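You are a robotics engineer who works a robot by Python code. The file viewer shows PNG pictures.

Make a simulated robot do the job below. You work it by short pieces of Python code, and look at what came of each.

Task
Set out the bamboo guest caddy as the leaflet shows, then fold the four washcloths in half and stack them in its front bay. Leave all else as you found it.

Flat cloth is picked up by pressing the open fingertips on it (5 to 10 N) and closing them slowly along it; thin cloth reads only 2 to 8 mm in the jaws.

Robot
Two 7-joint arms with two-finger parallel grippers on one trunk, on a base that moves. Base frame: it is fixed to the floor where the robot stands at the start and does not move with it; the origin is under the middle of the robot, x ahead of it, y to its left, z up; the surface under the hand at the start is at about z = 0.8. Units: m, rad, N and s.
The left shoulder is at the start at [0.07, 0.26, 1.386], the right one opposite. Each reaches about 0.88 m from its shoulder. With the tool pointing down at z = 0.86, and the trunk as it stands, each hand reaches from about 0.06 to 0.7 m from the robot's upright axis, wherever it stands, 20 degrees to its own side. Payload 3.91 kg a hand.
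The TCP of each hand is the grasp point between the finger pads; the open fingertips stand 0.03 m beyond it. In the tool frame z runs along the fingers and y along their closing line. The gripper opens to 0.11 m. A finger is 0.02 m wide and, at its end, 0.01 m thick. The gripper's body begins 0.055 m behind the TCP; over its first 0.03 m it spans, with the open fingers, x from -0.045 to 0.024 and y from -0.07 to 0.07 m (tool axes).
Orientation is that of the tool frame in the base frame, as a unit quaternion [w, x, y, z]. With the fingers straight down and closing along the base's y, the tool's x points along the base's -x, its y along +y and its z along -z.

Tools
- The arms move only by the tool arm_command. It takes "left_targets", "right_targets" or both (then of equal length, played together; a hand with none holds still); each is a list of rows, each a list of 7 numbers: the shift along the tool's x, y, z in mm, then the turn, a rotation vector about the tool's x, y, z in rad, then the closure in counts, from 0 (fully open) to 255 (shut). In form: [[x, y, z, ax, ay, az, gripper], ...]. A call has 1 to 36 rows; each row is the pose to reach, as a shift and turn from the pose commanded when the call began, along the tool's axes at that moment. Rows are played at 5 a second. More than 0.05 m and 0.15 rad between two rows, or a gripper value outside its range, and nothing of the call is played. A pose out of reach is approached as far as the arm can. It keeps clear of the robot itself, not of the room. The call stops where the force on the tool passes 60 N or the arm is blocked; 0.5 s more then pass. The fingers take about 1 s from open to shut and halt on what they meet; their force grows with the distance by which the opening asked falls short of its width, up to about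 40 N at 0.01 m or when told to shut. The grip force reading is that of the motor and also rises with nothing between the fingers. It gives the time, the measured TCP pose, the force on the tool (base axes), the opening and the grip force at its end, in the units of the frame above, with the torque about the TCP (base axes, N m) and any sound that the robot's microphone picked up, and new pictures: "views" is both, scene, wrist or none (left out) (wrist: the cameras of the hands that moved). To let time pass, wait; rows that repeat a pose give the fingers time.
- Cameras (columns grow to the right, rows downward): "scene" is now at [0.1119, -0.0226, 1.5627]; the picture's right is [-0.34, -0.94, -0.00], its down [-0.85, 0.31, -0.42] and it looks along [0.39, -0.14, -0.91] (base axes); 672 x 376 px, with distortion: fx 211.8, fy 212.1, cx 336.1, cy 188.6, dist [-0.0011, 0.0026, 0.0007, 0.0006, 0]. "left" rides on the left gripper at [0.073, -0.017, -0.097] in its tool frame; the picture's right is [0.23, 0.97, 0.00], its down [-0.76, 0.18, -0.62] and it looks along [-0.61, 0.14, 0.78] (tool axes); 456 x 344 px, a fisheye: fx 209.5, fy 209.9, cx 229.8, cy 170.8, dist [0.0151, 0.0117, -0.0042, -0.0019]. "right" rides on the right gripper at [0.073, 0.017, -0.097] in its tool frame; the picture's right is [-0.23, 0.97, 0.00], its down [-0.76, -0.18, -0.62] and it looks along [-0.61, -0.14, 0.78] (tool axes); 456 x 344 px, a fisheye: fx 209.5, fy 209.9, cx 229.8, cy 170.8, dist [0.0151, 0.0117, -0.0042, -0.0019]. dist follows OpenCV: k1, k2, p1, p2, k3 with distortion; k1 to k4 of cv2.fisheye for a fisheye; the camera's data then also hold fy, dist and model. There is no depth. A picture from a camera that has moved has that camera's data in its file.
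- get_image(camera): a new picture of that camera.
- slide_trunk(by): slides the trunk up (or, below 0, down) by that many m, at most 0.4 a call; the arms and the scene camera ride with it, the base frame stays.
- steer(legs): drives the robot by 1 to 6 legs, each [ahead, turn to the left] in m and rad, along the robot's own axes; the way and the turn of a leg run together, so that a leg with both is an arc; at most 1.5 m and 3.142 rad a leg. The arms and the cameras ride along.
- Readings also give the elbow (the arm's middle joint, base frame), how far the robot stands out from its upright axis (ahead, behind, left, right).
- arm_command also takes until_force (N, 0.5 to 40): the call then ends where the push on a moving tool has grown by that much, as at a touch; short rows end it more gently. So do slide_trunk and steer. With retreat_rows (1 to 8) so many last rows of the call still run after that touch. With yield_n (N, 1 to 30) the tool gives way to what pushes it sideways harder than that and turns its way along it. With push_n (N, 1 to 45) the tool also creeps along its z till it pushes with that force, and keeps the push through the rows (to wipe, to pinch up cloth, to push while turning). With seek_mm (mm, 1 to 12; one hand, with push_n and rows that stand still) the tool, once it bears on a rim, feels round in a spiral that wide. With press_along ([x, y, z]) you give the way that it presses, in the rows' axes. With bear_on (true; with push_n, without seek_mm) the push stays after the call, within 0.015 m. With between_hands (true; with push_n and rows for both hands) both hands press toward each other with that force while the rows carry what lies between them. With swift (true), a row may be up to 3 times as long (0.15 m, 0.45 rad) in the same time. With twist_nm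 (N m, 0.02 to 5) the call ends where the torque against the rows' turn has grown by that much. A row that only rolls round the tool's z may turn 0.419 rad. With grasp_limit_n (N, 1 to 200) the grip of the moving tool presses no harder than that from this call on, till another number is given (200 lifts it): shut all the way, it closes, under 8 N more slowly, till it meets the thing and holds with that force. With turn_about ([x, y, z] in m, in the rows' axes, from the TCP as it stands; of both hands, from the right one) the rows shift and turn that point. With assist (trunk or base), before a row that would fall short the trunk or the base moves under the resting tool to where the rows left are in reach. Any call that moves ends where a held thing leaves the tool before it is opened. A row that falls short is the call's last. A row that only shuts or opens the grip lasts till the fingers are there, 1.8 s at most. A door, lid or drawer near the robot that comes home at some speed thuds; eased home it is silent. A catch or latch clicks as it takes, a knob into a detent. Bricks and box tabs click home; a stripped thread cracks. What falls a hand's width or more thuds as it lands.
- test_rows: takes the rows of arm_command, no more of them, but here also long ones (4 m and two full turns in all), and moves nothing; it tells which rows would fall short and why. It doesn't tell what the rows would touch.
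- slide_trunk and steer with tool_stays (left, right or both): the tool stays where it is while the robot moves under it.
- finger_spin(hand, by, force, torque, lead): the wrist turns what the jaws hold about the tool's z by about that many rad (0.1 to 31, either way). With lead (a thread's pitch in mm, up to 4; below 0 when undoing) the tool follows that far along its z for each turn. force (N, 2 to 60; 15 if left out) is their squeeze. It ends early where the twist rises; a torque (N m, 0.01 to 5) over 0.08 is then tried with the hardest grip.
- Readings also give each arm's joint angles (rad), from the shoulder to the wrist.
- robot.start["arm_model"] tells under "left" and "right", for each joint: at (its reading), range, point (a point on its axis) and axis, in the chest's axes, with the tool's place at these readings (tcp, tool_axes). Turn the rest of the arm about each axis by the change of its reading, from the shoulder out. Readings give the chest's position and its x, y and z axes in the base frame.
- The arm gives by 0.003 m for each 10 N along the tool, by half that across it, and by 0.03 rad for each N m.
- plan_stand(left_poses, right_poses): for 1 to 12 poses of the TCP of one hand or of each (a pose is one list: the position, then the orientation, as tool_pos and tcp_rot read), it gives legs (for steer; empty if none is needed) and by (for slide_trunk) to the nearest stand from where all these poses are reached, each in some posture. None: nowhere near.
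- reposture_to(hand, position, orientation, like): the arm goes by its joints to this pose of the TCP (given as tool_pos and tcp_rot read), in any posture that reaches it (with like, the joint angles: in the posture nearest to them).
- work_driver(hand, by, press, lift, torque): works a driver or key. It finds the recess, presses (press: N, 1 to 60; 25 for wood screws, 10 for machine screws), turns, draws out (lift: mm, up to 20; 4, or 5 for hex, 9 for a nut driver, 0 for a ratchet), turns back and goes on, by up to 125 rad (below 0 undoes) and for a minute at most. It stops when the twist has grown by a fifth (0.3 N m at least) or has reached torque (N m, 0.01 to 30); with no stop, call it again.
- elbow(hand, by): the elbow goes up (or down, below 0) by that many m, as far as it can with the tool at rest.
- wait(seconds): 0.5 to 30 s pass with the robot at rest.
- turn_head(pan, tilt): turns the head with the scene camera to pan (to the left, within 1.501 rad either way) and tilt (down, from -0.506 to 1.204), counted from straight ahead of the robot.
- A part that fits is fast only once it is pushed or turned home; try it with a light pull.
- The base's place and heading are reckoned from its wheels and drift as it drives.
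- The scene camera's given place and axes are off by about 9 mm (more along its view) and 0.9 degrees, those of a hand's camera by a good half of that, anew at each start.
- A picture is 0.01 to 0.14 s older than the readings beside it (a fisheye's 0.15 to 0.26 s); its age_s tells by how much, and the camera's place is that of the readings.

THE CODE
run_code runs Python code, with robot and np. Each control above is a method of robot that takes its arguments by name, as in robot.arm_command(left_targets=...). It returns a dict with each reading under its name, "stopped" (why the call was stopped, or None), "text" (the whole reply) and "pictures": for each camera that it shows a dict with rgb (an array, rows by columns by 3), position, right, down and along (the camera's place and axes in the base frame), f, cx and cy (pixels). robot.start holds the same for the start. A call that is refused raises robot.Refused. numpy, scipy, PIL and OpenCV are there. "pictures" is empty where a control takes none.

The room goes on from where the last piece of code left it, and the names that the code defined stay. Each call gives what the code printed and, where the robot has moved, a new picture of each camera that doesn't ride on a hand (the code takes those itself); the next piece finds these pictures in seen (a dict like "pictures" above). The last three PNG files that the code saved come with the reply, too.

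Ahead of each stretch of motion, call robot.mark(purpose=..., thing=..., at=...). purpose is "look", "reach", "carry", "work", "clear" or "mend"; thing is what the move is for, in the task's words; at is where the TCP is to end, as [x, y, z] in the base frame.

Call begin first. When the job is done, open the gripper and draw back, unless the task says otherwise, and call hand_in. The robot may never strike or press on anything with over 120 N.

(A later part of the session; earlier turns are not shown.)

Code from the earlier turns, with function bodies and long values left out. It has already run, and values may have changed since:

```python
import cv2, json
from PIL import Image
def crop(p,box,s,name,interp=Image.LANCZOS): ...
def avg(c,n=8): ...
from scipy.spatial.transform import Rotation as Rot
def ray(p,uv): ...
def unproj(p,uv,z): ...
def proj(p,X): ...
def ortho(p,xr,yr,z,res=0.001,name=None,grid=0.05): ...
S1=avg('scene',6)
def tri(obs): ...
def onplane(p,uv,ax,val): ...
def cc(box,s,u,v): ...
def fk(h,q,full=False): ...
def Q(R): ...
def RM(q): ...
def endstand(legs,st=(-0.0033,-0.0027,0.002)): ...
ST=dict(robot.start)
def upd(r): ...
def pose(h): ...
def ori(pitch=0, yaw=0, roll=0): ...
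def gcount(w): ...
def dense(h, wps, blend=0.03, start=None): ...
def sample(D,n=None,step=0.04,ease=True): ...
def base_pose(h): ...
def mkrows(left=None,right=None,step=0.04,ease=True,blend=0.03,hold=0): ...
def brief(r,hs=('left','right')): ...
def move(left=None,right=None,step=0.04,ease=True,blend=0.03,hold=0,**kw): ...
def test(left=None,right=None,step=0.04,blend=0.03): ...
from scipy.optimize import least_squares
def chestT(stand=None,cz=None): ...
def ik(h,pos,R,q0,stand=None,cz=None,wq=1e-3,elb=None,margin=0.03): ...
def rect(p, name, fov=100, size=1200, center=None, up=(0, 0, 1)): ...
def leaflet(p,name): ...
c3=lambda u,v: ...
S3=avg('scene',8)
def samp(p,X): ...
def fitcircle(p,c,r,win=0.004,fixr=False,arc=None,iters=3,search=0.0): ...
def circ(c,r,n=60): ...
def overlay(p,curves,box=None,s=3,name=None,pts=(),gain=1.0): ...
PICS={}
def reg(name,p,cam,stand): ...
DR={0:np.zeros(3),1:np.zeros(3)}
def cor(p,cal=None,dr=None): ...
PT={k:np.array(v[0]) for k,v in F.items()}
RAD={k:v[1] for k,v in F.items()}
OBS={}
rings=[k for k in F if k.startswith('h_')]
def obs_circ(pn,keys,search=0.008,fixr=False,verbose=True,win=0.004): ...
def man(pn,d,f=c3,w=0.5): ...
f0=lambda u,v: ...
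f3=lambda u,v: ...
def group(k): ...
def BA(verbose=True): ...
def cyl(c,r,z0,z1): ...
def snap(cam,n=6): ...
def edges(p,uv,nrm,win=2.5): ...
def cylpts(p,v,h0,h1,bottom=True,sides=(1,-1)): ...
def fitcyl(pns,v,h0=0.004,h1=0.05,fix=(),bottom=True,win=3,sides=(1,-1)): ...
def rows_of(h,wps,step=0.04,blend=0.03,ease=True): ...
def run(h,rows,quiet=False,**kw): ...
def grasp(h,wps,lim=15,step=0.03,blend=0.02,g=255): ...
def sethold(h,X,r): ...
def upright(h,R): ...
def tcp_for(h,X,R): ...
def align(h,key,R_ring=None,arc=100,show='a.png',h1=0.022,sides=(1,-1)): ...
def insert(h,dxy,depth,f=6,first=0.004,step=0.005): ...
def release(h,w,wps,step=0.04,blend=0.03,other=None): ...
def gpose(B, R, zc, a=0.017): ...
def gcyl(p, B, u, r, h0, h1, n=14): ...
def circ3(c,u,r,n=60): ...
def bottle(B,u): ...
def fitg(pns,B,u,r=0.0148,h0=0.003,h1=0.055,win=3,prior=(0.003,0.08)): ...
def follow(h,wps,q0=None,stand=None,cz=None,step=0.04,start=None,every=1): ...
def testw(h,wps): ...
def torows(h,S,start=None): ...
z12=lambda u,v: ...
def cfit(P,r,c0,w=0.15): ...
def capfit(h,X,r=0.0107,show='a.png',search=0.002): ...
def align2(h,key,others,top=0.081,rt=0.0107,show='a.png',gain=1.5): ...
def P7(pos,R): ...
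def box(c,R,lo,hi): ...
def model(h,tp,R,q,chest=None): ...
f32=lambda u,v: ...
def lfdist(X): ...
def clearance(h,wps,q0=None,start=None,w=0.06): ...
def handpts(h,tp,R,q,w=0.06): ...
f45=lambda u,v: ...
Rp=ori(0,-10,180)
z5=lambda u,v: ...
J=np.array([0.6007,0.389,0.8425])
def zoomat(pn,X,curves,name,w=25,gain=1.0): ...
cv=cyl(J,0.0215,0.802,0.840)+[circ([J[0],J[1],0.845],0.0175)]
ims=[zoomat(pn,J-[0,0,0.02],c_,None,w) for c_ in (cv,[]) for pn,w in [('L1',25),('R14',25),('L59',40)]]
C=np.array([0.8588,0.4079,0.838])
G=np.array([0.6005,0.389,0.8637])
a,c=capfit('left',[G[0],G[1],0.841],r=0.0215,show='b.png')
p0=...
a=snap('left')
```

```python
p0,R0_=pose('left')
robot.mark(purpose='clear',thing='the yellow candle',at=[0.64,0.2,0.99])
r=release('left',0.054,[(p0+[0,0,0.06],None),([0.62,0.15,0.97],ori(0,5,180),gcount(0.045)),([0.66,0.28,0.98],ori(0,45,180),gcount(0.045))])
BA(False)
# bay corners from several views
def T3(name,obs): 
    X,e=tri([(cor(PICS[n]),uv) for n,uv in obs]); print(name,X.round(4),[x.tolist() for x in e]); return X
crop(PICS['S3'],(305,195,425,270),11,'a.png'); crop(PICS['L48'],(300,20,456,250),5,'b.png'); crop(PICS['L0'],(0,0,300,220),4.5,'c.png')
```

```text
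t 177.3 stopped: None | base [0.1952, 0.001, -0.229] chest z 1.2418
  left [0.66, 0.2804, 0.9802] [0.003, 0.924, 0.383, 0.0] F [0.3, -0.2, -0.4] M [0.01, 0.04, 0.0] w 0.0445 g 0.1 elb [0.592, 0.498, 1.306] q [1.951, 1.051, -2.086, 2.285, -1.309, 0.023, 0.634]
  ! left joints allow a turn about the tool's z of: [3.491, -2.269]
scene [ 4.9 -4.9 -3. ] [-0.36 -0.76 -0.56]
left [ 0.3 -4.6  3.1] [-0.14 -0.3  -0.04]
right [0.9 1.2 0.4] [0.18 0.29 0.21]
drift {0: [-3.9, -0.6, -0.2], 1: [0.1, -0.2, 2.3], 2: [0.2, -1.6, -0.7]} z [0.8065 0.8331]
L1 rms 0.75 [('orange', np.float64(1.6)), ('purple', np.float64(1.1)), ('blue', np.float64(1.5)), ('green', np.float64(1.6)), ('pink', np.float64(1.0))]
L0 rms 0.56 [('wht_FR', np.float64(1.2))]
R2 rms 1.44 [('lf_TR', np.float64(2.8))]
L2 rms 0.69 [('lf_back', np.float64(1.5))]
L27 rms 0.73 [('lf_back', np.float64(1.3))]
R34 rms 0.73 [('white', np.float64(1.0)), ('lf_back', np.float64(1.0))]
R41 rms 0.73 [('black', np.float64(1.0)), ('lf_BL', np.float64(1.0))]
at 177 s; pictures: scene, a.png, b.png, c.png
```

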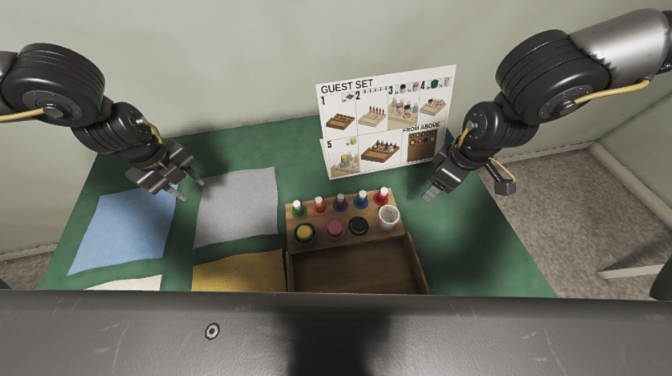

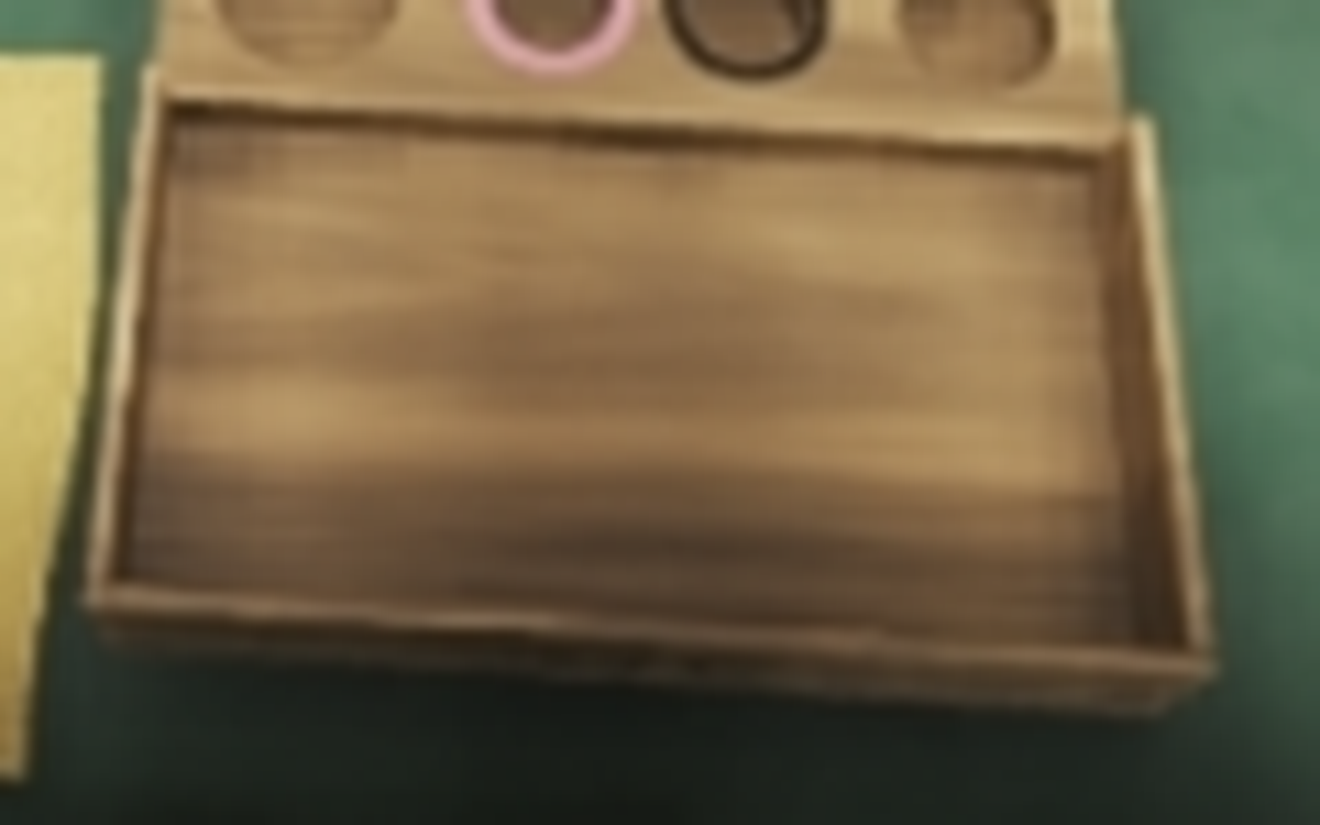

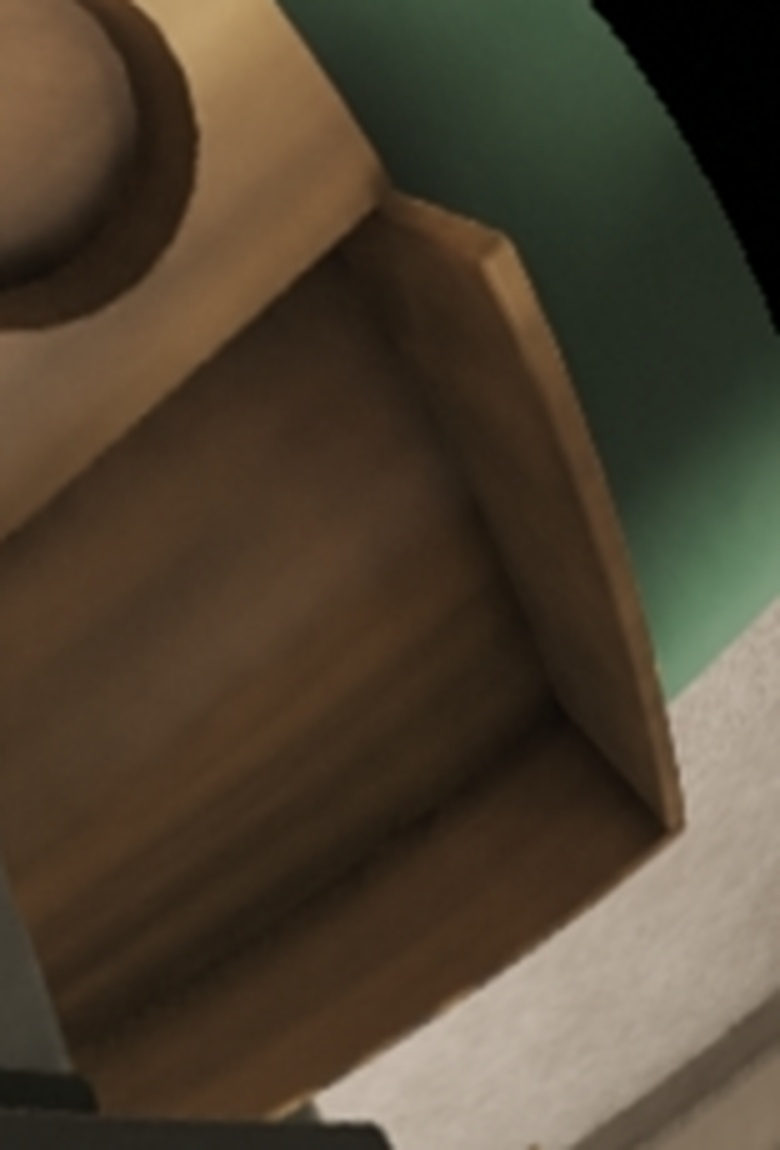

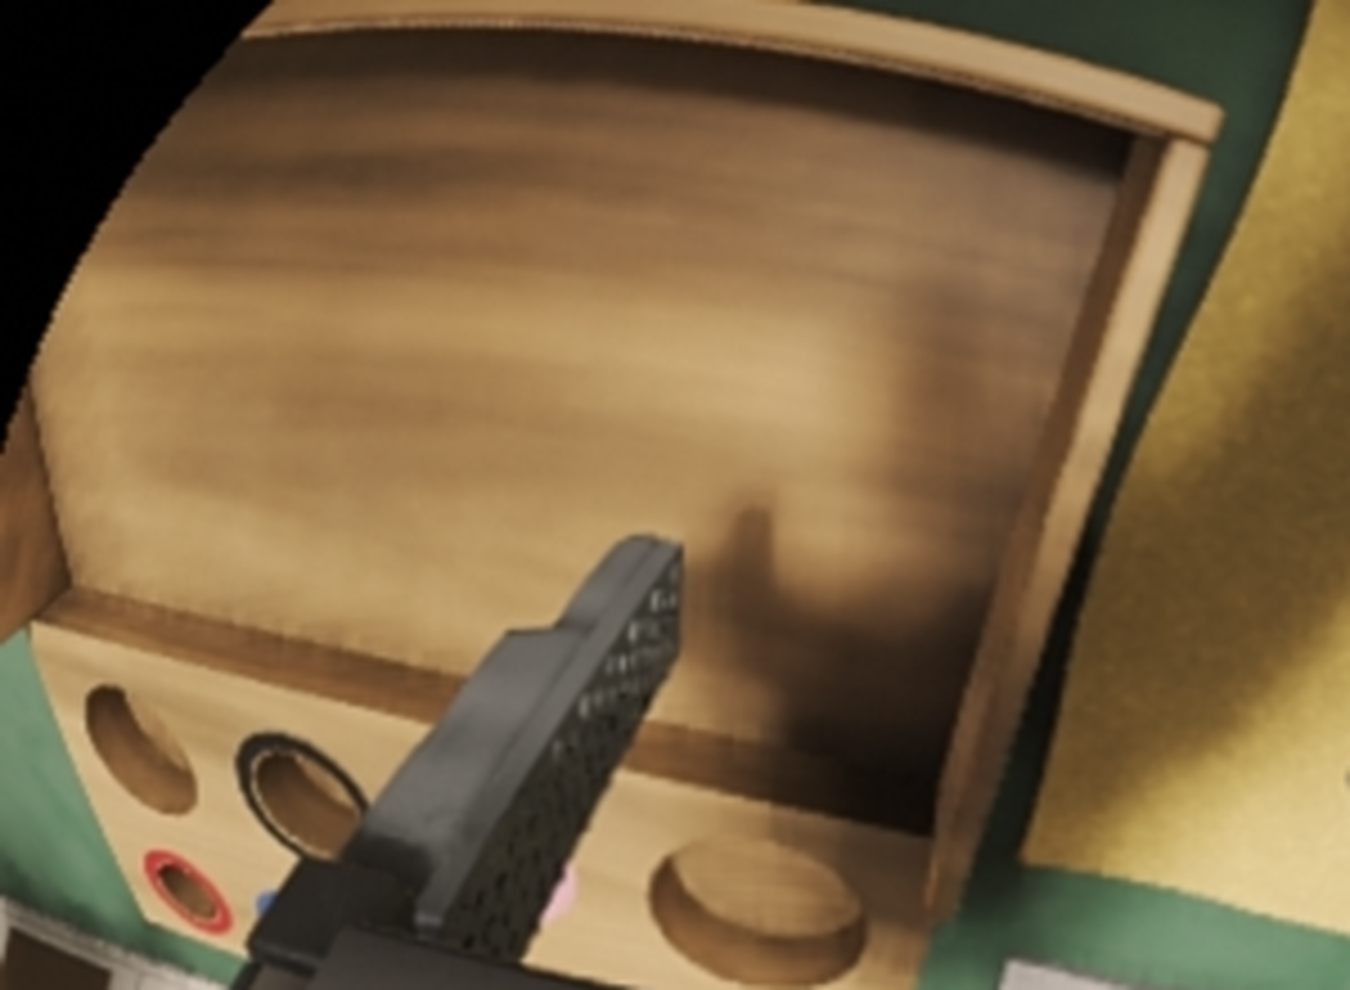

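```python
fa=lambda u,v:cc((305,195),11,u,v); fb=lambda u,v:cc((300,20),5,u,v); fc=lambda u,v:cc((0,0),4.5,u,v)
T3('right wall back top inner',[('S3',fa(1130,120)),('L48',fb(482,262))])
T3('front right top inner',[('S3',fa(1192,652)),('L48',fb(666,826))])
T3('front left top inner',[('S3',fa(108,585)),('L0',fc(1168,135))])
print('deck front R',unproj(cor(PICS['L48']),fb(383,208),0.833),unproj(cor(PICS['L0']),fc(32,620),0.833),'deck front L',unproj(cor(PICS['L0']),fc(930,835),0.833))
print('floor BR',unproj(cor(PICS['L0']),fc(74,586),0.8096),'floor FR',unproj(cor(PICS['L48']),fb(560,708),0.8096),'floor FL',unproj(cor(PICS['L0']),fc(1115,185),0.8096))
print({k:PT[k].round(4).tolist() for k in PT if group(k)=='table'})
# reach map of the left arm with the fingers straight down (chest frame); right arm is its mirror
rng=np.random.default_rng(0); N=6000000
q1=rng.uniform(0.3,2.7,N);q2=rng.uniform(-0.34,2.0,N);q3=rng.uniform(-2.45,-1.0,N);q4=rng.uniform(0.45,2.42,N)
def rv(ax,q): return Rot.from_rotvec(np.outer(q,ax))
R3=rv([0,-1,0],q1)*rv([1,0,0],q2)*rv([0,0,1],q3); R4=R3*rv([0,-1,0],q4)
E=R3.apply([0.031,0,-0.378])+[0.07,0.26,0]; W=E+R4.apply([-0.031,0,-0.232])
d=R4.inv().apply([0,0,-1]); q6=np.arcsin(d[:,0]); q5=np.arctan2(d[:,1],-d[:,2])
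ok=(np.abs(q5)<1.40)&(E[:,2]>W[:,2]-0.05)
R5=R4[ok]*rv([1,0,0],q5[ok]); TC=W[ok]+R5.apply([0,0,-0.078])+[0,0,-0.19]
VOX=np.zeros((100,130,60),bool); idx=np.floor((TC-[-0.2,-0.4,-0.8])/[0.01,0.01,0.0125]).astype(int); m=((idx>=0)&(idx<VOX.shape)).all(1); VOX[tuple(idx[m].T)]=True
from scipy.ndimage import binary_closing
VOX=binary_closing(VOX,iterations=1)
def reach(h,X,bx,by,th,cz):
    dx=X[0]-bx;dy=X[1]-by; x=np.cos(th)*dx+np.sin(th)*dy; y=-np.sin(th)*dx+np.cos(th)*dy
    if h=='right': y=-y
    i=np.clip(((x+0.2)/0.01).astype(int),0,99);j=np.clip(((y+0.4)/0.01).astype(int),0,129);k=int((X[2]-cz+0.8)/0.0125)
    return VOX[i,j,k]&(x>0.2)
def pickset(xc,yc): return [(h,[xc,yc+s*0.095,z]) for h,s in(('left',1),('right',-1)) for z in(0.835,0.9,0.99)]
SETS={'yellow':pickset(0.379,0.224),'grey':pickset(0.678,0.223),'white':pickset(0.381,0.552),'blue':pickset(0.68,0.553),
      'bay':[(h,[x,-0.092+s*0.095,z]) for h,s in(('left',1),('right',-1)) for x,z in((0.28,0.99),(0.38,0.92),(0.44,0.85),(0.44,0.93))]}
bx,by,th=np.meshgrid(np.arange(-0.15,0.201,0.01),np.arange(-0.15,0.5,0.01),np.arange(-0.9,1.01,0.05),indexing='ij')
FE={}
for cz in [1.24,1.30,1.36]:
    for n,s in SETS.items(): FE[n,cz]=np.logical_and.reduce([reach(h,X,bx,by,th,cz) for h,X in s])
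    print(cz,{n:int(FE[n,cz].sum()) for n in SETS},'with bay at same stand',{n:int((FE[n,cz]&FE['bay',cz]).sum()) for n in SETS},'same place',{n:int((FE[n,cz].any(2)&FE['bay',cz].any(2)).sum()) for n in SETS})
import matplotlib; matplotlib.use('Agg')
```

```text
right wall back top inner [ 0.4569 -0.2582  0.8604] [[0.2, -0.0], [-0.6, 0.4]]
front right top inner [ 0.2824 -0.2505  0.8596] [[0.0, 0.0], [0.0, 0.0]]
front left top inner [0.2972 0.0759 0.8602] [[-0.2, -0.0], [-0.8, -0.2]]
deck front R [ 0.45773704 -0.26038392  0.833     ] [ 0.45852888 -0.25802084  0.833     ] deck front L [0.47248764 0.06685683 0.833     ]
floor BR [ 0.45902711 -0.2584442   0.8096    ] floor FR [ 0.28209536 -0.2495815   0.8096    ] floor FL [0.3093683  0.07483266 0.8096    ]
{'grey_FR': [0.8016, 0.0965, 0.8063], 'yel_FR': [0.5033, 0.0982, 0.806], 'yel_FL': [0.5065, 0.3463, 0.8073], 'yel_NL': [0.2546, 0.3529, 0.807], 'grey_NR': [0.5501, 0.1029, 0.8063], 'blue_NR': [0.5496, 0.4335, 0.8063], 'wht_FR': [0.5021, 0.4257, 0.8069], 'grey_FL': [0.8061, 0.3461, 0.8065], 'grey_NL': [0.5539, 0.3517, 0.8064], 'blue_FR': [0.8016, 0.4264, 0.8065], 'blue_NL': [0.5556, 0.6818, 0.8069], 'wht_FL': [0.5078, 0.676, 0.8067], 'blue_FL': [0.8068, 0.6759, 0.8058]}
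1.24 {'yellow': 20050, 'grey': 8781, 'white': 13316, 'blue': 3490, 'bay': 6309} with bay at same stand {'yellow': 607, 'grey': 0, 'white': 0, 'blue': 0, 'bay': 6309} same place {'yellow': 838, 'grey': 379, 'white': 720, 'blue': 188, 'bay': 1072}
1.3 {'yellow': 21575, 'grey': 7116, 'white': 13343, 'blue': 2710, 'bay': 6257} with bay at same stand {'yellow': 554, 'grey': 0, 'white': 0, 'blue': 0, 'bay': 6257} same place {'yellow': 877, 'grey': 297, 'white': 639, 'blue': 114, 'bay': 1050}
1.36 {'yellow': 24670, 'grey': 4838, 'white': 13734, 'blue': 1720, 'bay': 7038} with bay at same stand {'yellow': 707, 'grey': 0, 'white': 0, 'blue': 0, 'bay': 7038} same place {'yellow': 1023, 'grey': 227, 'white': 548, 'blue': 45, 'bay': 1114}
Traceback (most recent call last):
  File "code73", line 34, in <module>
    import matplotlib; matplotlib.use('Agg')
    ^^^^^^^^^^^^^^^^^
ModuleNotFoundError: No module named 'matplotlib'
at 177 s; pictures: none, as the robot has not moved
```

```python
xs=bx[:,0,0];ys=by[0,:,0];ts=th[0,0]
for cz in [1.24,1.30]:
    A=np.logical_and.reduce([FE[n,cz].any(2) for n in SETS]); print(cz,A.sum())
    for i,j in zip(*np.where(A)):
        if i%2==0 and j%2==0: print(round(xs[i],2),round(ys[j],2),{n:(round(float(ts[FE[n,cz][i,j]].min()),2),round(float(ts[FE[n,cz][i,j]].max()),2)) for n in SETS})
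print('--')
for x,y in [(0.0,0.1),(0.04,0.1),(0.08,0.1),(0.04,0.16),(0.08,0.16),(0.04,0.22),(0.08,0.22),(0.04,0.04),(0.08,0.04),(0.12,0.1),(0.19,0.0)]:
    i=np.argmin(abs(xs-x));j=np.argmin(abs(ys-y));cz=1.24
    print(x,y,{n:(round(float(ts[FE[n,cz][i,j]].min()),2),round(float(ts[FE[n,cz][i,j]].max()),2)) if FE[n,cz][i,j].any() else None for n in SETS})
```

```text
1.24 32
0.05 0.35 {'yellow': (-0.35, -0.2), 'grey': (-0.2, -0.1), 'white': (0.15, 0.6), 'blue': (0.2, 0.2), 'bay': (-0.8, -0.7)}
0.05 0.39 {'yellow': (-0.5, -0.2), 'grey': (-0.2, -0.15), 'white': (0.2, 0.5), 'blue': (0.15, 0.2), 'bay': (-0.75, -0.75)}
0.07 0.31 {'yellow': (-0.2, -0.2), 'grey': (-0.25, 0.05), 'white': (0.2, 0.7), 'blue': (0.25, 0.25), 'bay': (-0.9, -0.65)}
0.07 0.33 {'yellow': (-0.25, -0.2), 'grey': (-0.25, 0.0), 'white': (0.25, 0.65), 'blue': (0.25, 0.25), 'bay': (-0.9, -0.7)}
0.07 0.35 {'yellow': (-0.35, -0.25), 'grey': (-0.3, -0.05), 'white': (0.25, 0.6), 'blue': (0.2, 0.25), 'bay': (-0.85, -0.75)}
0.07 0.37 {'yellow': (-0.4, -0.25), 'grey': (-0.25, -0.05), 'white': (0.25, 0.55), 'blue': (0.15, 0.3), 'bay': (-0.85, -0.8)}
0.07 0.39 {'yellow': (-0.45, -0.25), 'grey': (-0.3, -0.15), 'white': (0.25, 0.45), 'blue': (0.1, 0.3), 'bay': (-0.8, -0.8)}
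0.09 0.39 {'yellow': (-0.45, -0.35), 'grey': (-0.35, -0.1), 'white': (0.3, 0.45), 'blue': (0.1, 0.35), 'bay': (-0.9, -0.85)}
1.3 27
0.07 0.35 {'yellow': (-0.35, -0.2), 'grey': (-0.2, -0.1), 'white': (0.15, 0.65), 'blue': (0.2, 0.2), 'bay': (-0.8, -0.75)}
0.07 0.37 {'yellow': (-0.45, -0.15), 'grey': (-0.2, -0.15), 'white': (0.2, 0.55), 'blue': (0.2, 0.2), 'bay': (-0.8, -0.8)}
0.09 0.31 {'yellow': (-0.2, -0.2), 'grey': (-0.25, 0.05), 'white': (0.25, 0.75), 'blue': (0.25, 0.25), 'bay': (-0.9, -0.75)}
0.09 0.33 {'yellow': (-0.25, -0.25), 'grey': (-0.25, 0.0), 'white': (0.25, 0.7), 'blue': (0.25, 0.3), 'bay': (-0.9, -0.75)}
0.09 0.35 {'yellow': (-0.35, -0.25), 'grey': (-0.25, -0.05), 'white': (0.25, 0.6), 'blue': (0.15, 0.25), 'bay': (-0.9, -0.8)}
0.09 0.37 {'yellow': (-0.45, -0.3), 'grey': (-0.25, -0.05), 'white': (0.25, 0.55), 'blue': (0.15, 0.25), 'bay': (-0.85, -0.8)}
0.11 0.37 {'yellow': (-0.35, -0.35), 'grey': (-0.35, -0.05), 'white': (0.35, 0.55), 'blue': (0.15, 0.3), 'bay': (-0.9, -0.85)}
0.13 0.39 {'yellow': (-0.4, -0.4), 'grey': (-0.4, -0.05), 'white': (0.4, 0.4), 'blue': (0.05, 0.4), 'bay': (-0.9, -0.9)}
--
0.0 0.1 {'yellow': (0.0, 0.45), 'grey': None, 'white': (0.6, 0.85), 'blue': None, 'bay': (-0.5, -0.35)}
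0.04 0.1 {'yellow': (0.15, 0.35), 'grey': (0.1, 0.2), 'white': (0.6, 0.95), 'blue': None, 'bay': None}
0.08 0.1 {'yellow': (0.25, 0.3), 'grey': (0.0, 0.3), 'white': (0.65, 1.0), 'blue': None, 'bay': None}
0.04 0.16 {'yellow': (0.1, 0.2), 'grey': (0.0, 0.15), 'white': (0.45, 1.0), 'blue': None, 'bay': (-0.75, -0.5)}
0.08 0.16 {'yellow': None, 'grey': (-0.1, 0.25), 'white': (0.5, 1.0), 'blue': None, 'bay': (-0.7, -0.6)}
0.04 0.22 {'yellow': (-0.05, 0.05), 'grey': (-0.05, 0.1), 'white': (0.35, 1.0), 'blue': None, 'bay': (-0.9, -0.45)}
0.08 0.22 {'yellow': None, 'grey': (-0.2, 0.2), 'white': (0.4, 1.0), 'blue': None, 'bay': (-0.9, -0.55)}
0.04 0.04 {'yellow': (0.15, 0.6), 'grey': None, 'white': (0.75, 0.8), 'blue': None, 'bay': None}
0.08 0.04 {'yellow': (0.3, 0.5), 'grey': (0.1, 0.3), 'white': (0.75, 0.95), 'blue': None, 'bay': None}
0.12 0.1 {'yellow': None, 'grey': (-0.05, 0.4), 'white': (0.7, 1.0), 'blue': None, 'bay': None}
0.19 0.0 {'yellow': None, 'grey': (0.05, 0.6), 'white': (1.0, 1.0), 'blue': None, 'bay': None}
at 177 s; pictures: none, as the robot has not moved
```

```python
from scipy.ndimage import distance_transform_edt
def pickset(xc,yc,zs=(0.835,0.93,1.03)): return [(h,[xc,yc+s*0.095,z]) for h,s in(('left',1),('right',-1)) for z in zs]
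SETS={'yellow':pickset(0.379,0.224),'grey':pickset(0.678,0.223),'white':pickset(0.381,0.552),'blue':pickset(0.68,0.553),
      'bay':[(h,[x,-0.092+s*0.095,z]) for h,s in(('left',1),('right',-1)) for x,z in((0.29,1.02),(0.27,0.98),(0.38,0.92),(0.44,0.85),(0.44,0.93))]}
bx,by,th=np.meshgrid(np.arange(-0.25,0.231,0.01),np.arange(-0.2,0.5,0.01),np.arange(-1.0,1.11,0.05),indexing='ij'); xs=bx[:,0,0];ys=by[0,:,0];ts=th[0,0]
MG={}
for cz in [1.28,1.34,1.40]:
    for n,s in SETS.items(): MG[n,cz]=distance_transform_edt(np.logical_and.reduce([reach(h,X,bx,by,th,cz) for h,X in s]),sampling=[0.01,0.01,0.015])*(bx<0.205)
def look(M,x,y,t):
    i=np.round((x-xs[0])/0.01).astype(int);j=np.round((y-ys[0])/0.01).astype(int);k=np.round((t-ts[0])/0.05).astype(int)
    ok=(i>=0)&(i<len(xs))&(j>=0)&(j<len(ys))&(k>=0)&(k<len(ts))
    return np.where(ok,M[np.clip(i,0,len(xs)-1),np.clip(j,0,len(ys)-1),np.clip(k,0,len(ts)-1)],0)
AA,TT=np.meshgrid(np.arange(-0.1,0.45,0.02),np.arange(0.0,1.5,0.05)+1e-6)
for cz in [1.28,1.34,1.40]:
    res=[]
    for i,j,k in zip(*np.where(MG['bay',cz]>=0.02)):
        if i%2 or j%2 or k%2: continue
        x,y,t=xs[i],ys[j],ts[k]; ch=2*AA/TT*np.sin(TT/2); X=x+ch*np.cos(t+TT/2);Y=y+ch*np.sin(t+TT/2); out={};cost=0
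        for n in ['yellow','grey','white','blue']:
            m=look(MG[n,cz],X,Y,t+TT); sc=np.minimum(m,0.03)*40-np.abs(AA)-TT*0.25-(m<0.01)*5; b=np.unravel_index(np.argmax(sc),sc.shape)
            out[n]=(round(AA[b],2),round(TT[b],2),round(m[b],3)); cost+=sc[b]
        res.append((round(cost+min(MG['bay',cz][i,j,k],0.035)*100,2),round(x,2),round(y,2),round(t,2),round(MG['bay',cz][i,j,k],3),out))
    res.sort(key=lambda r:-r[0]); print(cz)
    for r_ in res[:4]: print(str(r_).replace('np.float64',''))
```

```text
1.28
((7.32), (-0.05), (0.2), (-0.4), (0.036), {'yellow': ((-0.02), (0.15), (0.034)), 'grey': ((0.12), (0.45), (0.033)), 'white': ((0.0), (0.85), (0.032)), 'blue': ((0.26), (0.85), (0.032))})
((7.3), (-0.07), (0.2), (-0.4), (0.036), {'yellow': ((0.0), (0.15), (0.032)), 'grey': ((0.14), (0.45), (0.033)), 'white': ((0.0), (0.85), (0.032)), 'blue': ((0.28), (0.85), (0.032))})
((7.28), (-0.01), (0.22), (-0.5), (0.037), {'yellow': ((-0.02), (0.35), (0.032)), 'grey': ((0.08), (0.55), (0.032)), 'white': ((0.0), (0.95), (0.037)), 'blue': ((0.22), (0.95), (0.032))})
((7.27), (-0.03), (0.22), (-0.5), (0.044), {'yellow': ((-0.04), (0.2), (0.032)), 'grey': ((0.1), (0.55), (0.032)), 'white': ((0.0), (0.9), (0.033)), 'blue': ((0.24), (0.95), (0.032))})
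1.34
((7.01), (0.05), (0.26), (-0.7), (0.033), {'yellow': ((-0.02), (0.6), (0.035)), 'grey': ((0.06), (0.65), (0.032)), 'white': ((0.0), (1.05), (0.032)), 'blue': ((0.16), (1.15), (0.032))})
((6.96), (0.01), (0.24), (-0.6), (0.034), {'yellow': ((0.0), (0.5), (0.035)), 'grey': ((0.1), (0.6), (0.032)), 'white': ((0.0), (0.95), (0.032)), 'blue': ((0.2), (1.05), (0.027))})
((6.83), (-0.05), (0.2), (-0.4), (0.036), {'yellow': ((-0.02), (0.1), (0.032)), 'grey': ((0.14), (0.45), (0.032)), 'white': ((0.0), (0.9), (0.037)), 'blue': ((0.26), (0.85), (0.018))})
((6.79), (-0.01), (0.22), (-0.5), (0.037), {'yellow': ((-0.02), (0.3), (0.032)), 'grey': ((0.12), (0.5), (0.033)), 'white': ((0.0), (0.95), (0.037)), 'blue': ((0.22), (0.95), (0.018))})
1.4
((6.09), (0.07), (0.24), (-0.7), (0.032), {'yellow': ((0.0), (0.65), (0.032)), 'grey': ((0.06), (0.7), (0.032)), 'white': ((0.0), (1.15), (0.037)), 'blue': ((0.14), (1.15), (0.01))})
((5.69), (0.01), (0.22), (-0.5), (0.027), {'yellow': ((0.0), (0.3), (0.032)), 'grey': ((0.12), (0.55), (0.032)), 'white': ((0.0), (0.95), (0.036)), 'blue': ((0.2), (0.95), (0.01))})
((5.51), (0.11), (0.24), (-0.8), (0.027), {'yellow': ((-0.04), (0.7), (0.032)), 'grey': ((0.04), (0.75), (0.035)), 'white': ((0.0), (1.3), (0.036)), 'blue': ((0.1), (1.25), (0.01))})
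((5.5), (0.09), (0.24), (-0.8), (0.027), {'yellow': ((-0.08), (0.5), (0.032)), 'grey': ((0.04), (0.8), (0.032)), 'white': ((0.0), (1.25), (0.032)), 'blue': ((0.12), (1.25), (0.01))})
at 177 s; pictures: none, as the robot has not moved
```

```python
cz=1.28
M=np.minimum(MG['yellow',cz],MG['bay',cz])*(by>0.12)
for f in np.argsort(-M.ravel())[:6]:
    i,j,k=np.unravel_index(f,M.shape); print(round(xs[i],2),round(ys[j],2),round(ts[k],2),M[i,j,k].round(3))
def endst(legs,st):
    x,y,h=st
    for a,t in legs:
        ch=a if abs(t)<1e-9 else 2*a/t*np.sin(t/2); x+=ch*np.cos(h+t/2);y+=ch*np.sin(h+t/2);h+=t
    return np.array([x,y,h])
cur=np.array(ST['robot x, y, heading']); tgt=np.array([-0.08,0.19,-0.3])
s=least_squares(lambda v:endst([[v[0],v[1]],[v[0],v[2]]],cur)-tgt,[-0.16,-0.7,0.7]); legs=[[s.x[0],s.x[1]],[s.x[0],s.x[2]]]; print(legs)
def ride(X,a,b):
    d=np.array(X[:2])-a[:2]; t=b[2]-a[2]; return np.r_[b[:2]+[np.cos(t)*d[0]-np.sin(t)*d[1],np.sin(t)*d[0]+np.cos(t)*d[1]],X[2]]
for n in range(2):
  for f in [0.25,0.5,0.75,1]:
    st=endst(legs[:n]+[[legs[n][0]*f,legs[n][1]*f]],cur); print(st.round(2),ride(pose('left')[0],cur,st).round(2),ride(pose('right')[0],cur,st).round(2),ride(ST['right_elbow'],cur,st).round(2))
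qL=np.array([1.7,0.4,-2.0,2.0,-1.2,-0.1,1.5])
for n in ['yellow','bay']:
    for h,X in SETS[n]:
        q,err,pts=ik(h,X,ori(0,-90 if h=='left' else 90),qL,tuple(tgt),cz); print(n,h,np.round(X,2),q.round(2),round(err,4),pts[3].round(2))
```

```text
-0.06 0.15 -0.2 0.025
-0.07 0.15 -0.2 0.025
-0.09 0.14 -0.2 0.021
-0.09 0.16 -0.25 0.021
-0.08 0.12 -0.15 0.021
-0.08 0.15 -0.2 0.021
[[np.float64(-0.1701676942019101), np.float64(-0.7100159830144712)], [np.float64(-0.1701676942019101), np.float64(0.6390159830144712)]]
[ 0.15  0.01 -0.41] [0.66 0.21 0.98] [ 0.42 -0.36  1.  ] [ 0.31 -0.56  1.37]
[ 0.12  0.03 -0.58] [0.65 0.13 0.98] [ 0.31 -0.38  1.  ] [ 0.17 -0.55  1.37]
[ 0.08  0.06 -0.76] [0.63 0.07 0.98] [ 0.2  -0.38  1.  ] [ 0.03 -0.53  1.37]
[ 0.06  0.09 -0.94] [0.59 0.   0.98] [ 0.09 -0.36  1.  ] [-0.1  -0.47  1.37]
[ 0.03  0.13 -0.78] [0.57 0.12 0.98] [ 0.14 -0.32  1.  ] [-0.04 -0.46  1.37]
[-0.    0.15 -0.62] [0.53 0.23 0.98] [ 0.17 -0.27  1.  ] [ 0.02 -0.44  1.37]
[-0.04  0.17 -0.46] [0.48 0.34 0.98] [ 0.2  -0.21  1.  ] [ 0.08 -0.4   1.37]
[-0.08  0.19 -0.3 ] [0.4  0.44 0.98] [ 0.22 -0.15  1.  ] [ 0.13 -0.36  1.37]
yellow left [0.38 0.32 0.84] [ 1.43  0.63 -2.11  2.01 -1.03 -0.35  1.61] 0.0 [0.43 0.52 1.22]
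yellow left [0.38 0.32 0.93] [ 1.65  0.66 -2.06  2.2  -1.17 -0.2   1.78] 0.0 [0.43 0.53 1.29]
yellow left [0.38 0.32 1.03] [ 1.9   0.69 -1.99  2.33 -1.25  0.05  1.89] 0.0 [0.41 0.54 1.37]
yellow right [0.38 0.13 0.84] [ 1.38 -0.27 -2.01  1.2  -1.14 -0.03  1.21] 0.0 [ 0.28 -0.06  1.2 ]
yellow right [0.38 0.13 0.93] [ 1.56 -0.23 -1.88  1.39 -1.27  0.04  1.33] 0.0 [ 0.29 -0.08  1.27]
yellow right [0.38 0.13 1.03] [ 1.78 -0.21 -1.82  1.5  -1.29  0.23  1.42] 0.0 [ 0.28 -0.08  1.35]
bay left [0.29 0.   1.02] [ 1.74 -0.19 -1.76  1.7  -1.33  0.14  2.18] 0.0 [0.38 0.22 1.34]
bay left [0.27 0.   0.98] [ 1.64 -0.22 -1.78  1.7  -1.34  0.04  2.22] 0.0 [0.38 0.2  1.3 ]
bay left [0.38 0.   0.92] [ 1.48 -0.14 -1.79  1.29 -1.35 -0.03  1.74] 0.0 [0.39 0.23 1.24]
bay left [0.44 0.   0.85] [ 1.38 -0.2  -1.93  0.89 -1.2   0.05  1.44] 0.0 [0.37 0.21 1.2 ]
bay left [0.44 0.   0.93] [ 1.55 -0.16 -1.91  1.09 -1.26  0.14  1.57] 0.0 [0.39 0.22 1.26]
bay right [ 0.29 -0.19  1.02] [ 1.86  0.63 -2.    2.06 -1.24  0.09  1.1 ] 0.0 [ 0.15 -0.36  1.36]
bay right [ 0.27 -0.19  0.98] [ 1.78  0.65 -2.03  2.1  -1.2  -0.02  1.11] 0.0 [ 0.15 -0.37  1.33]
bay right [ 0.38 -0.19  0.92] [ 1.64  0.43 -2.07  1.57 -1.1   0.06  0.83] 0.0 [ 0.21 -0.31  1.29]
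bay right [ 0.44 -0.19  0.85] [ 1.47  0.26 -2.08  1.1  -1.05  0.14  0.61] 0.0 [ 0.24 -0.25  1.23]
bay right [ 0.44 -0.19  0.93] [ 1.64  0.3  -2.09  1.27 -1.11  0.2   0.7 ] 0.0 [ 0.24 -0.27  1.29]
at 177 s; pictures: none, as the robot has not moved
```

```python
def goto2(tgt,guess=(-0.16,-0.7,0.7)):
    cur=np.array(ST['robot x, y, heading'])
    s=least_squares(lambda v:endst([[v[0],v[1]],[v[0],v[2]]],cur)-np.array(tgt),guess); return [[float(s.x[0]),float(s.x[1])],[float(s.x[0]),float(s.x[2])]]
legs=goto2([-0.06,0.15,-0.2]); print(legs)
robot.mark(purpose='reach',thing='the yellow washcloth',at=[0.379,0.319,0.835])
r=upd(robot.slide_trunk(by=0.04))
r=upd(robot.steer(legs=legs)); brief(r)
CUR=4; DR[4]=np.zeros(3)
s=snap('scene'); a=snap('left'); b=snap('right'); print(s,a,b)
overlay(cor(PICS[s]),[circ(PT[k],RAD[k]) for k in rings],(100,20,560,310),3,'a.png',pts=[PT[k] for k in PT if group(k) or k.startswith('lf')])
overlay(cor(PICS[a]),[],None,3,'b.png',pts=[PT[k] for k in PT if group(k)=='table']);
```

```text
[[-0.15021743968815512, -0.613417283217677], [-0.15021743968815512, 0.6424172832176769]]
t 182.7 stopped: None | base [-0.0519, 0.1475, -0.183] chest z 1.2817
  left [0.3951, 0.446, 1.0201] [0.002, 0.915, 0.403, 0.001] F [0.3, 0.2, -0.2] M [-0.03, 0.05, 0.0] w 0.0445 g 0.1 elb [0.317, 0.658, 1.35] q [1.97, 1.045, -2.114, 2.285, -1.295, 0.021, 0.634]
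  right [0.2816, -0.1616, 1.0403] [0.034, -0.322, 0.946, 0.012] F [-0.1, 0.4, -0.1] M [-0.04, -0.01, -0.01] w 0.0684 g 0.1 elb [0.217, -0.377, 1.412] q [2.042, 0.632, -2.164, 2.412, -1.045, -0.014, 2.409]
S64 L65 R66
at 183 s; pictures: scene, a.png, b.png
```

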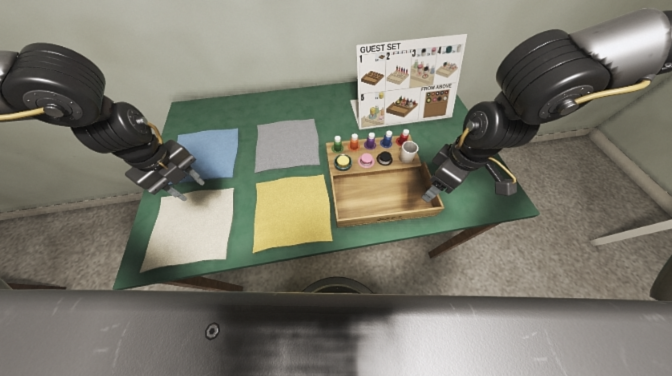

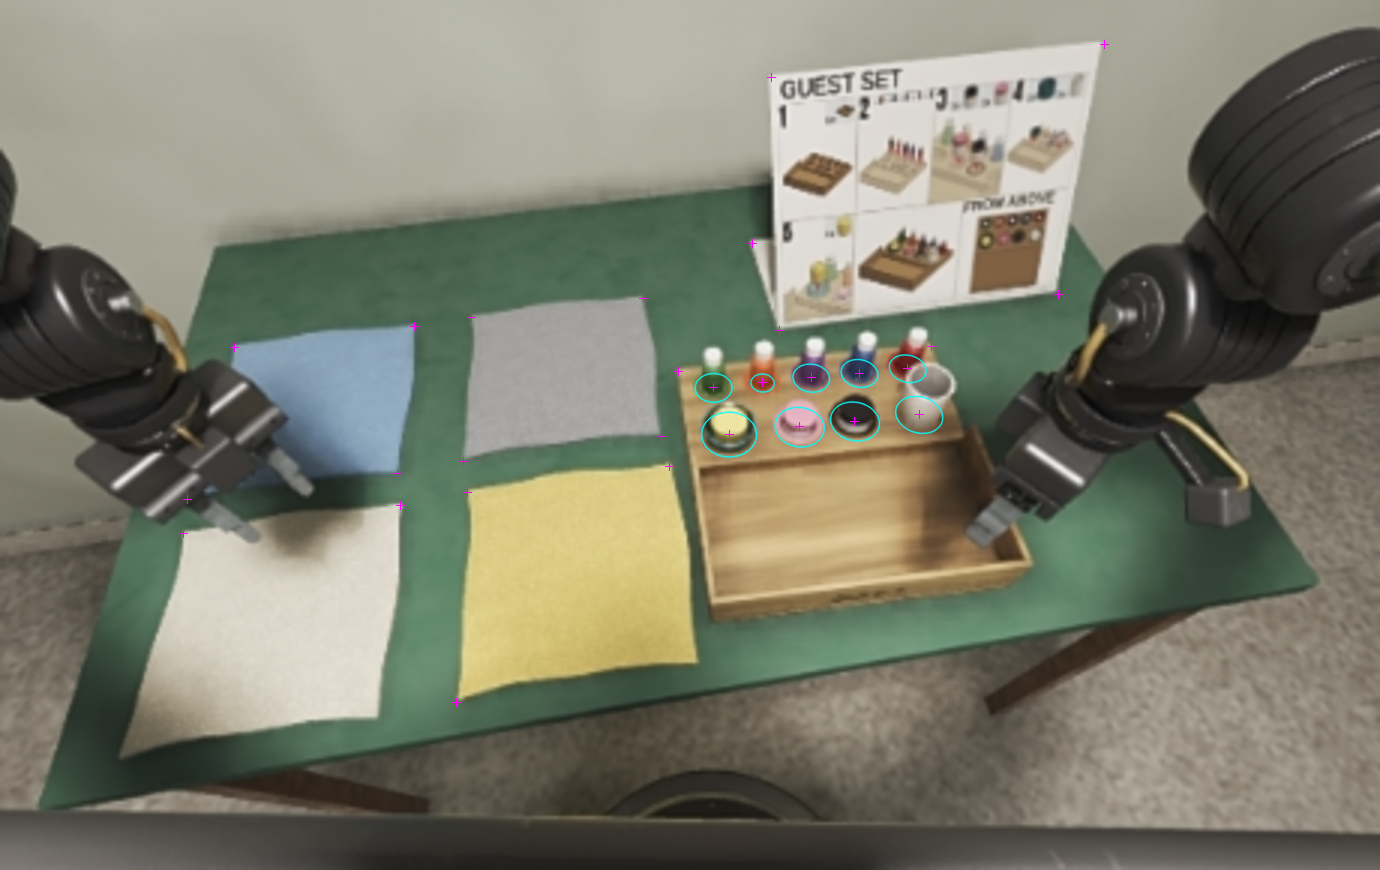

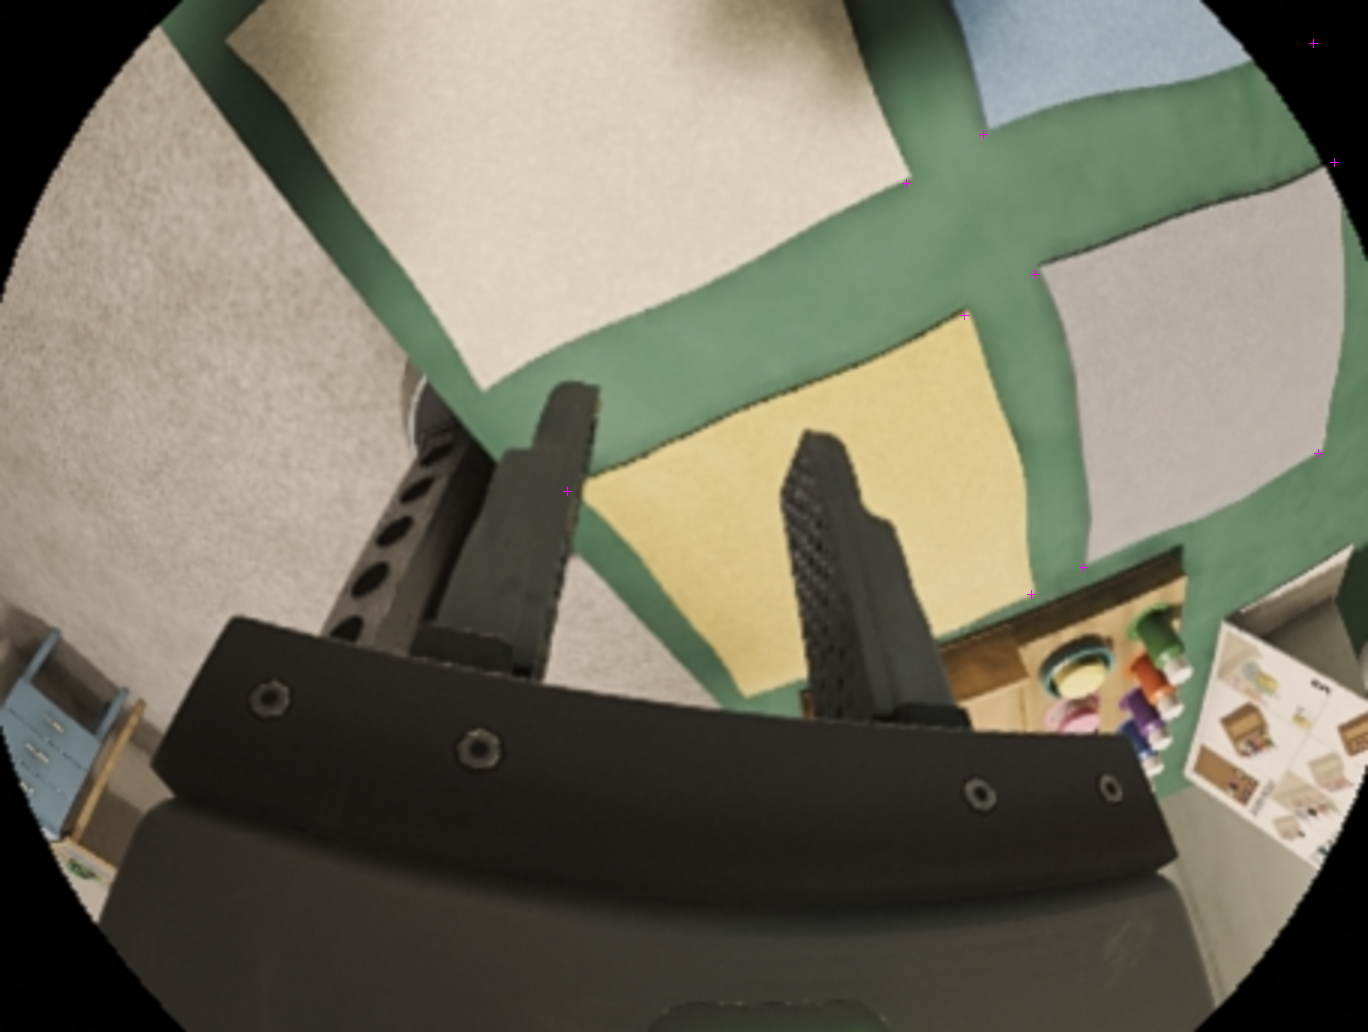

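```python
f64=lambda u,v:cc((100,20),3,u,v)
man('S64',{'grey_FL':(473,317),'grey_FR':(642,296),'grey_NL':(465,458),'grey_NR':(659,434),'yel_FR':(668,464),'yel_FL':(468,490),'yel_NL':(459,699),'wht_FR':(400,503),'wht_FL':(184,532),'blue_FR':(414,325),'blue_FL':(234,347),'blue_NR':(396,472),'lf_TL':(769,73),'lf_TR':(1102,41),'lf_BL':(779,328),'lf_BR':(1057,292),'cad_BL':(679,370)},f64,0.6)
obs_circ('S64',['h_pink','h_black'],search=0.005)
for k in ['h_pink','h_black']: OBS.pop(('S64',k))
man('L65',{'wht_FR':(912,178),'blue_NR':(987,131),'yel_FL':(969,310),'grey_NL':(1039,268),'yel_FR':(1034,593),'grey_NR':(1087,565),'grey_FR':(1322,452),'cad_BL':(1187,578)},w=0.6)
BAY={'BR':np.array([0.4575,-0.258]),'FR':np.array([0.2824,-0.2502]),'FL':np.array([0.2972,0.0759]),'BL':np.array([0.4725,0.067])}; BAYST=3
BA(False)
def moved(X,st):
    d=DR[st]; cz_,sz=np.cos(d[2]),np.sin(d[2]); v=np.array(X[:2])-[0.2,0]
    return np.array([cz_*v[0]-sz*v[1]+0.2+d[0],sz*v[0]+cz_*v[1]+d[1]])
BAY={k:moved(v,3) for k,v in BAY.items()}; print(BAY)
def outline(p,c,z=0.8065,half=0.17,res=0.0005,name=None):
    xr=(c[0]-half,c[0]+half);yr=(c[1]-half,c[1]+half); im=ortho(p,xr,yr,z,res,None,None).astype(float)
    g=(im[...,1]-im[...,0])/(im.sum(2)+20); g2=(im[...,1]-im[...,2])/(im.sum(2)+20)
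    m=((g<0.045)|(g2<-0.01)).astype(np.uint8); m=cv2.morphologyEx(m,cv2.MORPH_OPEN,np.ones((9,9),np.uint8))
    n=len(m)//2; box=np.zeros_like(m); k=int(0.14/res); box[n-k:n+k,n-k:n+k]=1; m*=box
    _,lab=cv2.connectedComponents(m); m=(lab==lab[n,n])
    X=lambda r_:xr[1]-r_*res; Y=lambda c_:yr[1]-c_*res
    rows_=np.where(m.any(1))[0]; cols=np.where(m.any(0))[0]
    mid=[(Y(c_),X(np.where(m[:,c_])[0].min()),X(np.where(m[:,c_])[0].max())) for c_ in cols[int(0.016/res):-int(0.016/res)]]
    mid=np.array(mid); fit=np.polyfit(mid[:,0],mid[:,1:].mean(1),1)
    rr=[(X(r_),Y(np.where(m[r_])[0].min()),Y(np.where(m[r_])[0].max())) for r_ in rows_[int(0.016/res):-int(0.016/res)]]; rr=np.array(rr)
    yc=rr[:,1:].mean(); xc=np.polyval(fit,yc); near=rr[np.abs(rr[:,0]-xc)<0.01]
    print('centre',round(xc,4),round(yc,4),'slope deg',round(np.degrees(fit[0]),2),'depth',round((mid[:,1]-mid[:,2]).mean(),4),'sides at mid',near[:,1:].mean(0).round(4))
    if name:
        o=im.astype(np.uint8).copy(); cs_,_=cv2.findContours(m.astype(np.uint8),cv2.RETR_EXTERNAL,cv2.CHAIN_APPROX_NONE); cv2.drawContours(o,cs_,-1,(255,0,255),1); Image.fromarray(o).save(name)
    return dict(xc=xc,yc=yc,fit=fit,yl=near[:,1].mean(),yr=near[:,2].mean())
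CL={}
p=cor(PICS['S64'])
CL['yellow']=outline(p,(0.38,0.225),name='a.png'); CL['grey']=outline(p,(0.678,0.225),name='b.png')
p3=cor(S3); outline(p3,(0.38,0.225)); outline(cor(S1),(0.382,0.552)); outline(cor(S1),(0.68,0.553));
```

```text
S64 h_pink [5.1 0.1 0. ] 30.8 0.1
S64 h_black [ 5.1 -0.1  0. ] 30.2 0.14
scene [ 5.  -5.3 -3. ] [-0.39 -0.77 -0.55]
left [ 0.5 -4.6  3.2] [-0.11 -0.33 -0.05]
right [1.  1.1 0.4] [0.18 0.28 0.21]
drift {0: [0.4, -1.2, 2.1], 1: [4.4, -0.6, 4.4], 2: [4.5, -1.9, 1.2], 3: [4.3, -0.5, 2.2]} z [0.8061 0.8331]
L1 rms 0.77 [('orange', np.float64(1.7)), ('purple', np.float64(1.1)), ('blue', np.float64(1.5)), ('green', np.float64(1.6)), ('pink', np.float64(1.0))]
L0 rms 0.59 [('yel_FL', np.float64(0.9)), ('wht_FR', np.float64(1.3))]
R2 rms 1.38 [('lf_TR', np.float64(2.7))]
L2 rms 0.67 [('lf_back', np.float64(1.5))]
L27 rms 0.63 [('lf_back', np.float64(1.1))]
R34 rms 0.74 [('white', np.float64(1.0)), ('lf_back', np.float64(1.0))]
R41 rms 0.74 [('black', np.float64(1.0)), ('lf_BL', np.float64(1.0))]
{'BR': array([ 0.46238588, -0.2579111 ]), 'FR': array([ 0.28726896, -0.25050081]), 'FL': array([0.30134318, 0.07563132]), 'BL': array([0.47666255, 0.06712147])}
centre 0.3859 0.2201 slope deg 1.69 depth 0.2558 sides at mid [0.348 0.088]
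centre 0.6858 0.2221 slope deg 1.36 depth 0.2541 sides at mid [0.3491 0.092 ]
centre 0.3849 0.2183 slope deg 1.83 depth 0.2581 sides at mid [0.3494 0.0855]
centre 0.3865 0.5511 slope deg 1.55 depth 0.2537 sides at mid [0.679  0.4197]
centre 0.6853 0.5493 slope deg 1.1 depth 0.248 sides at mid [0.6765 0.4233]
at 183 s; pictures: a.png, b.png
```

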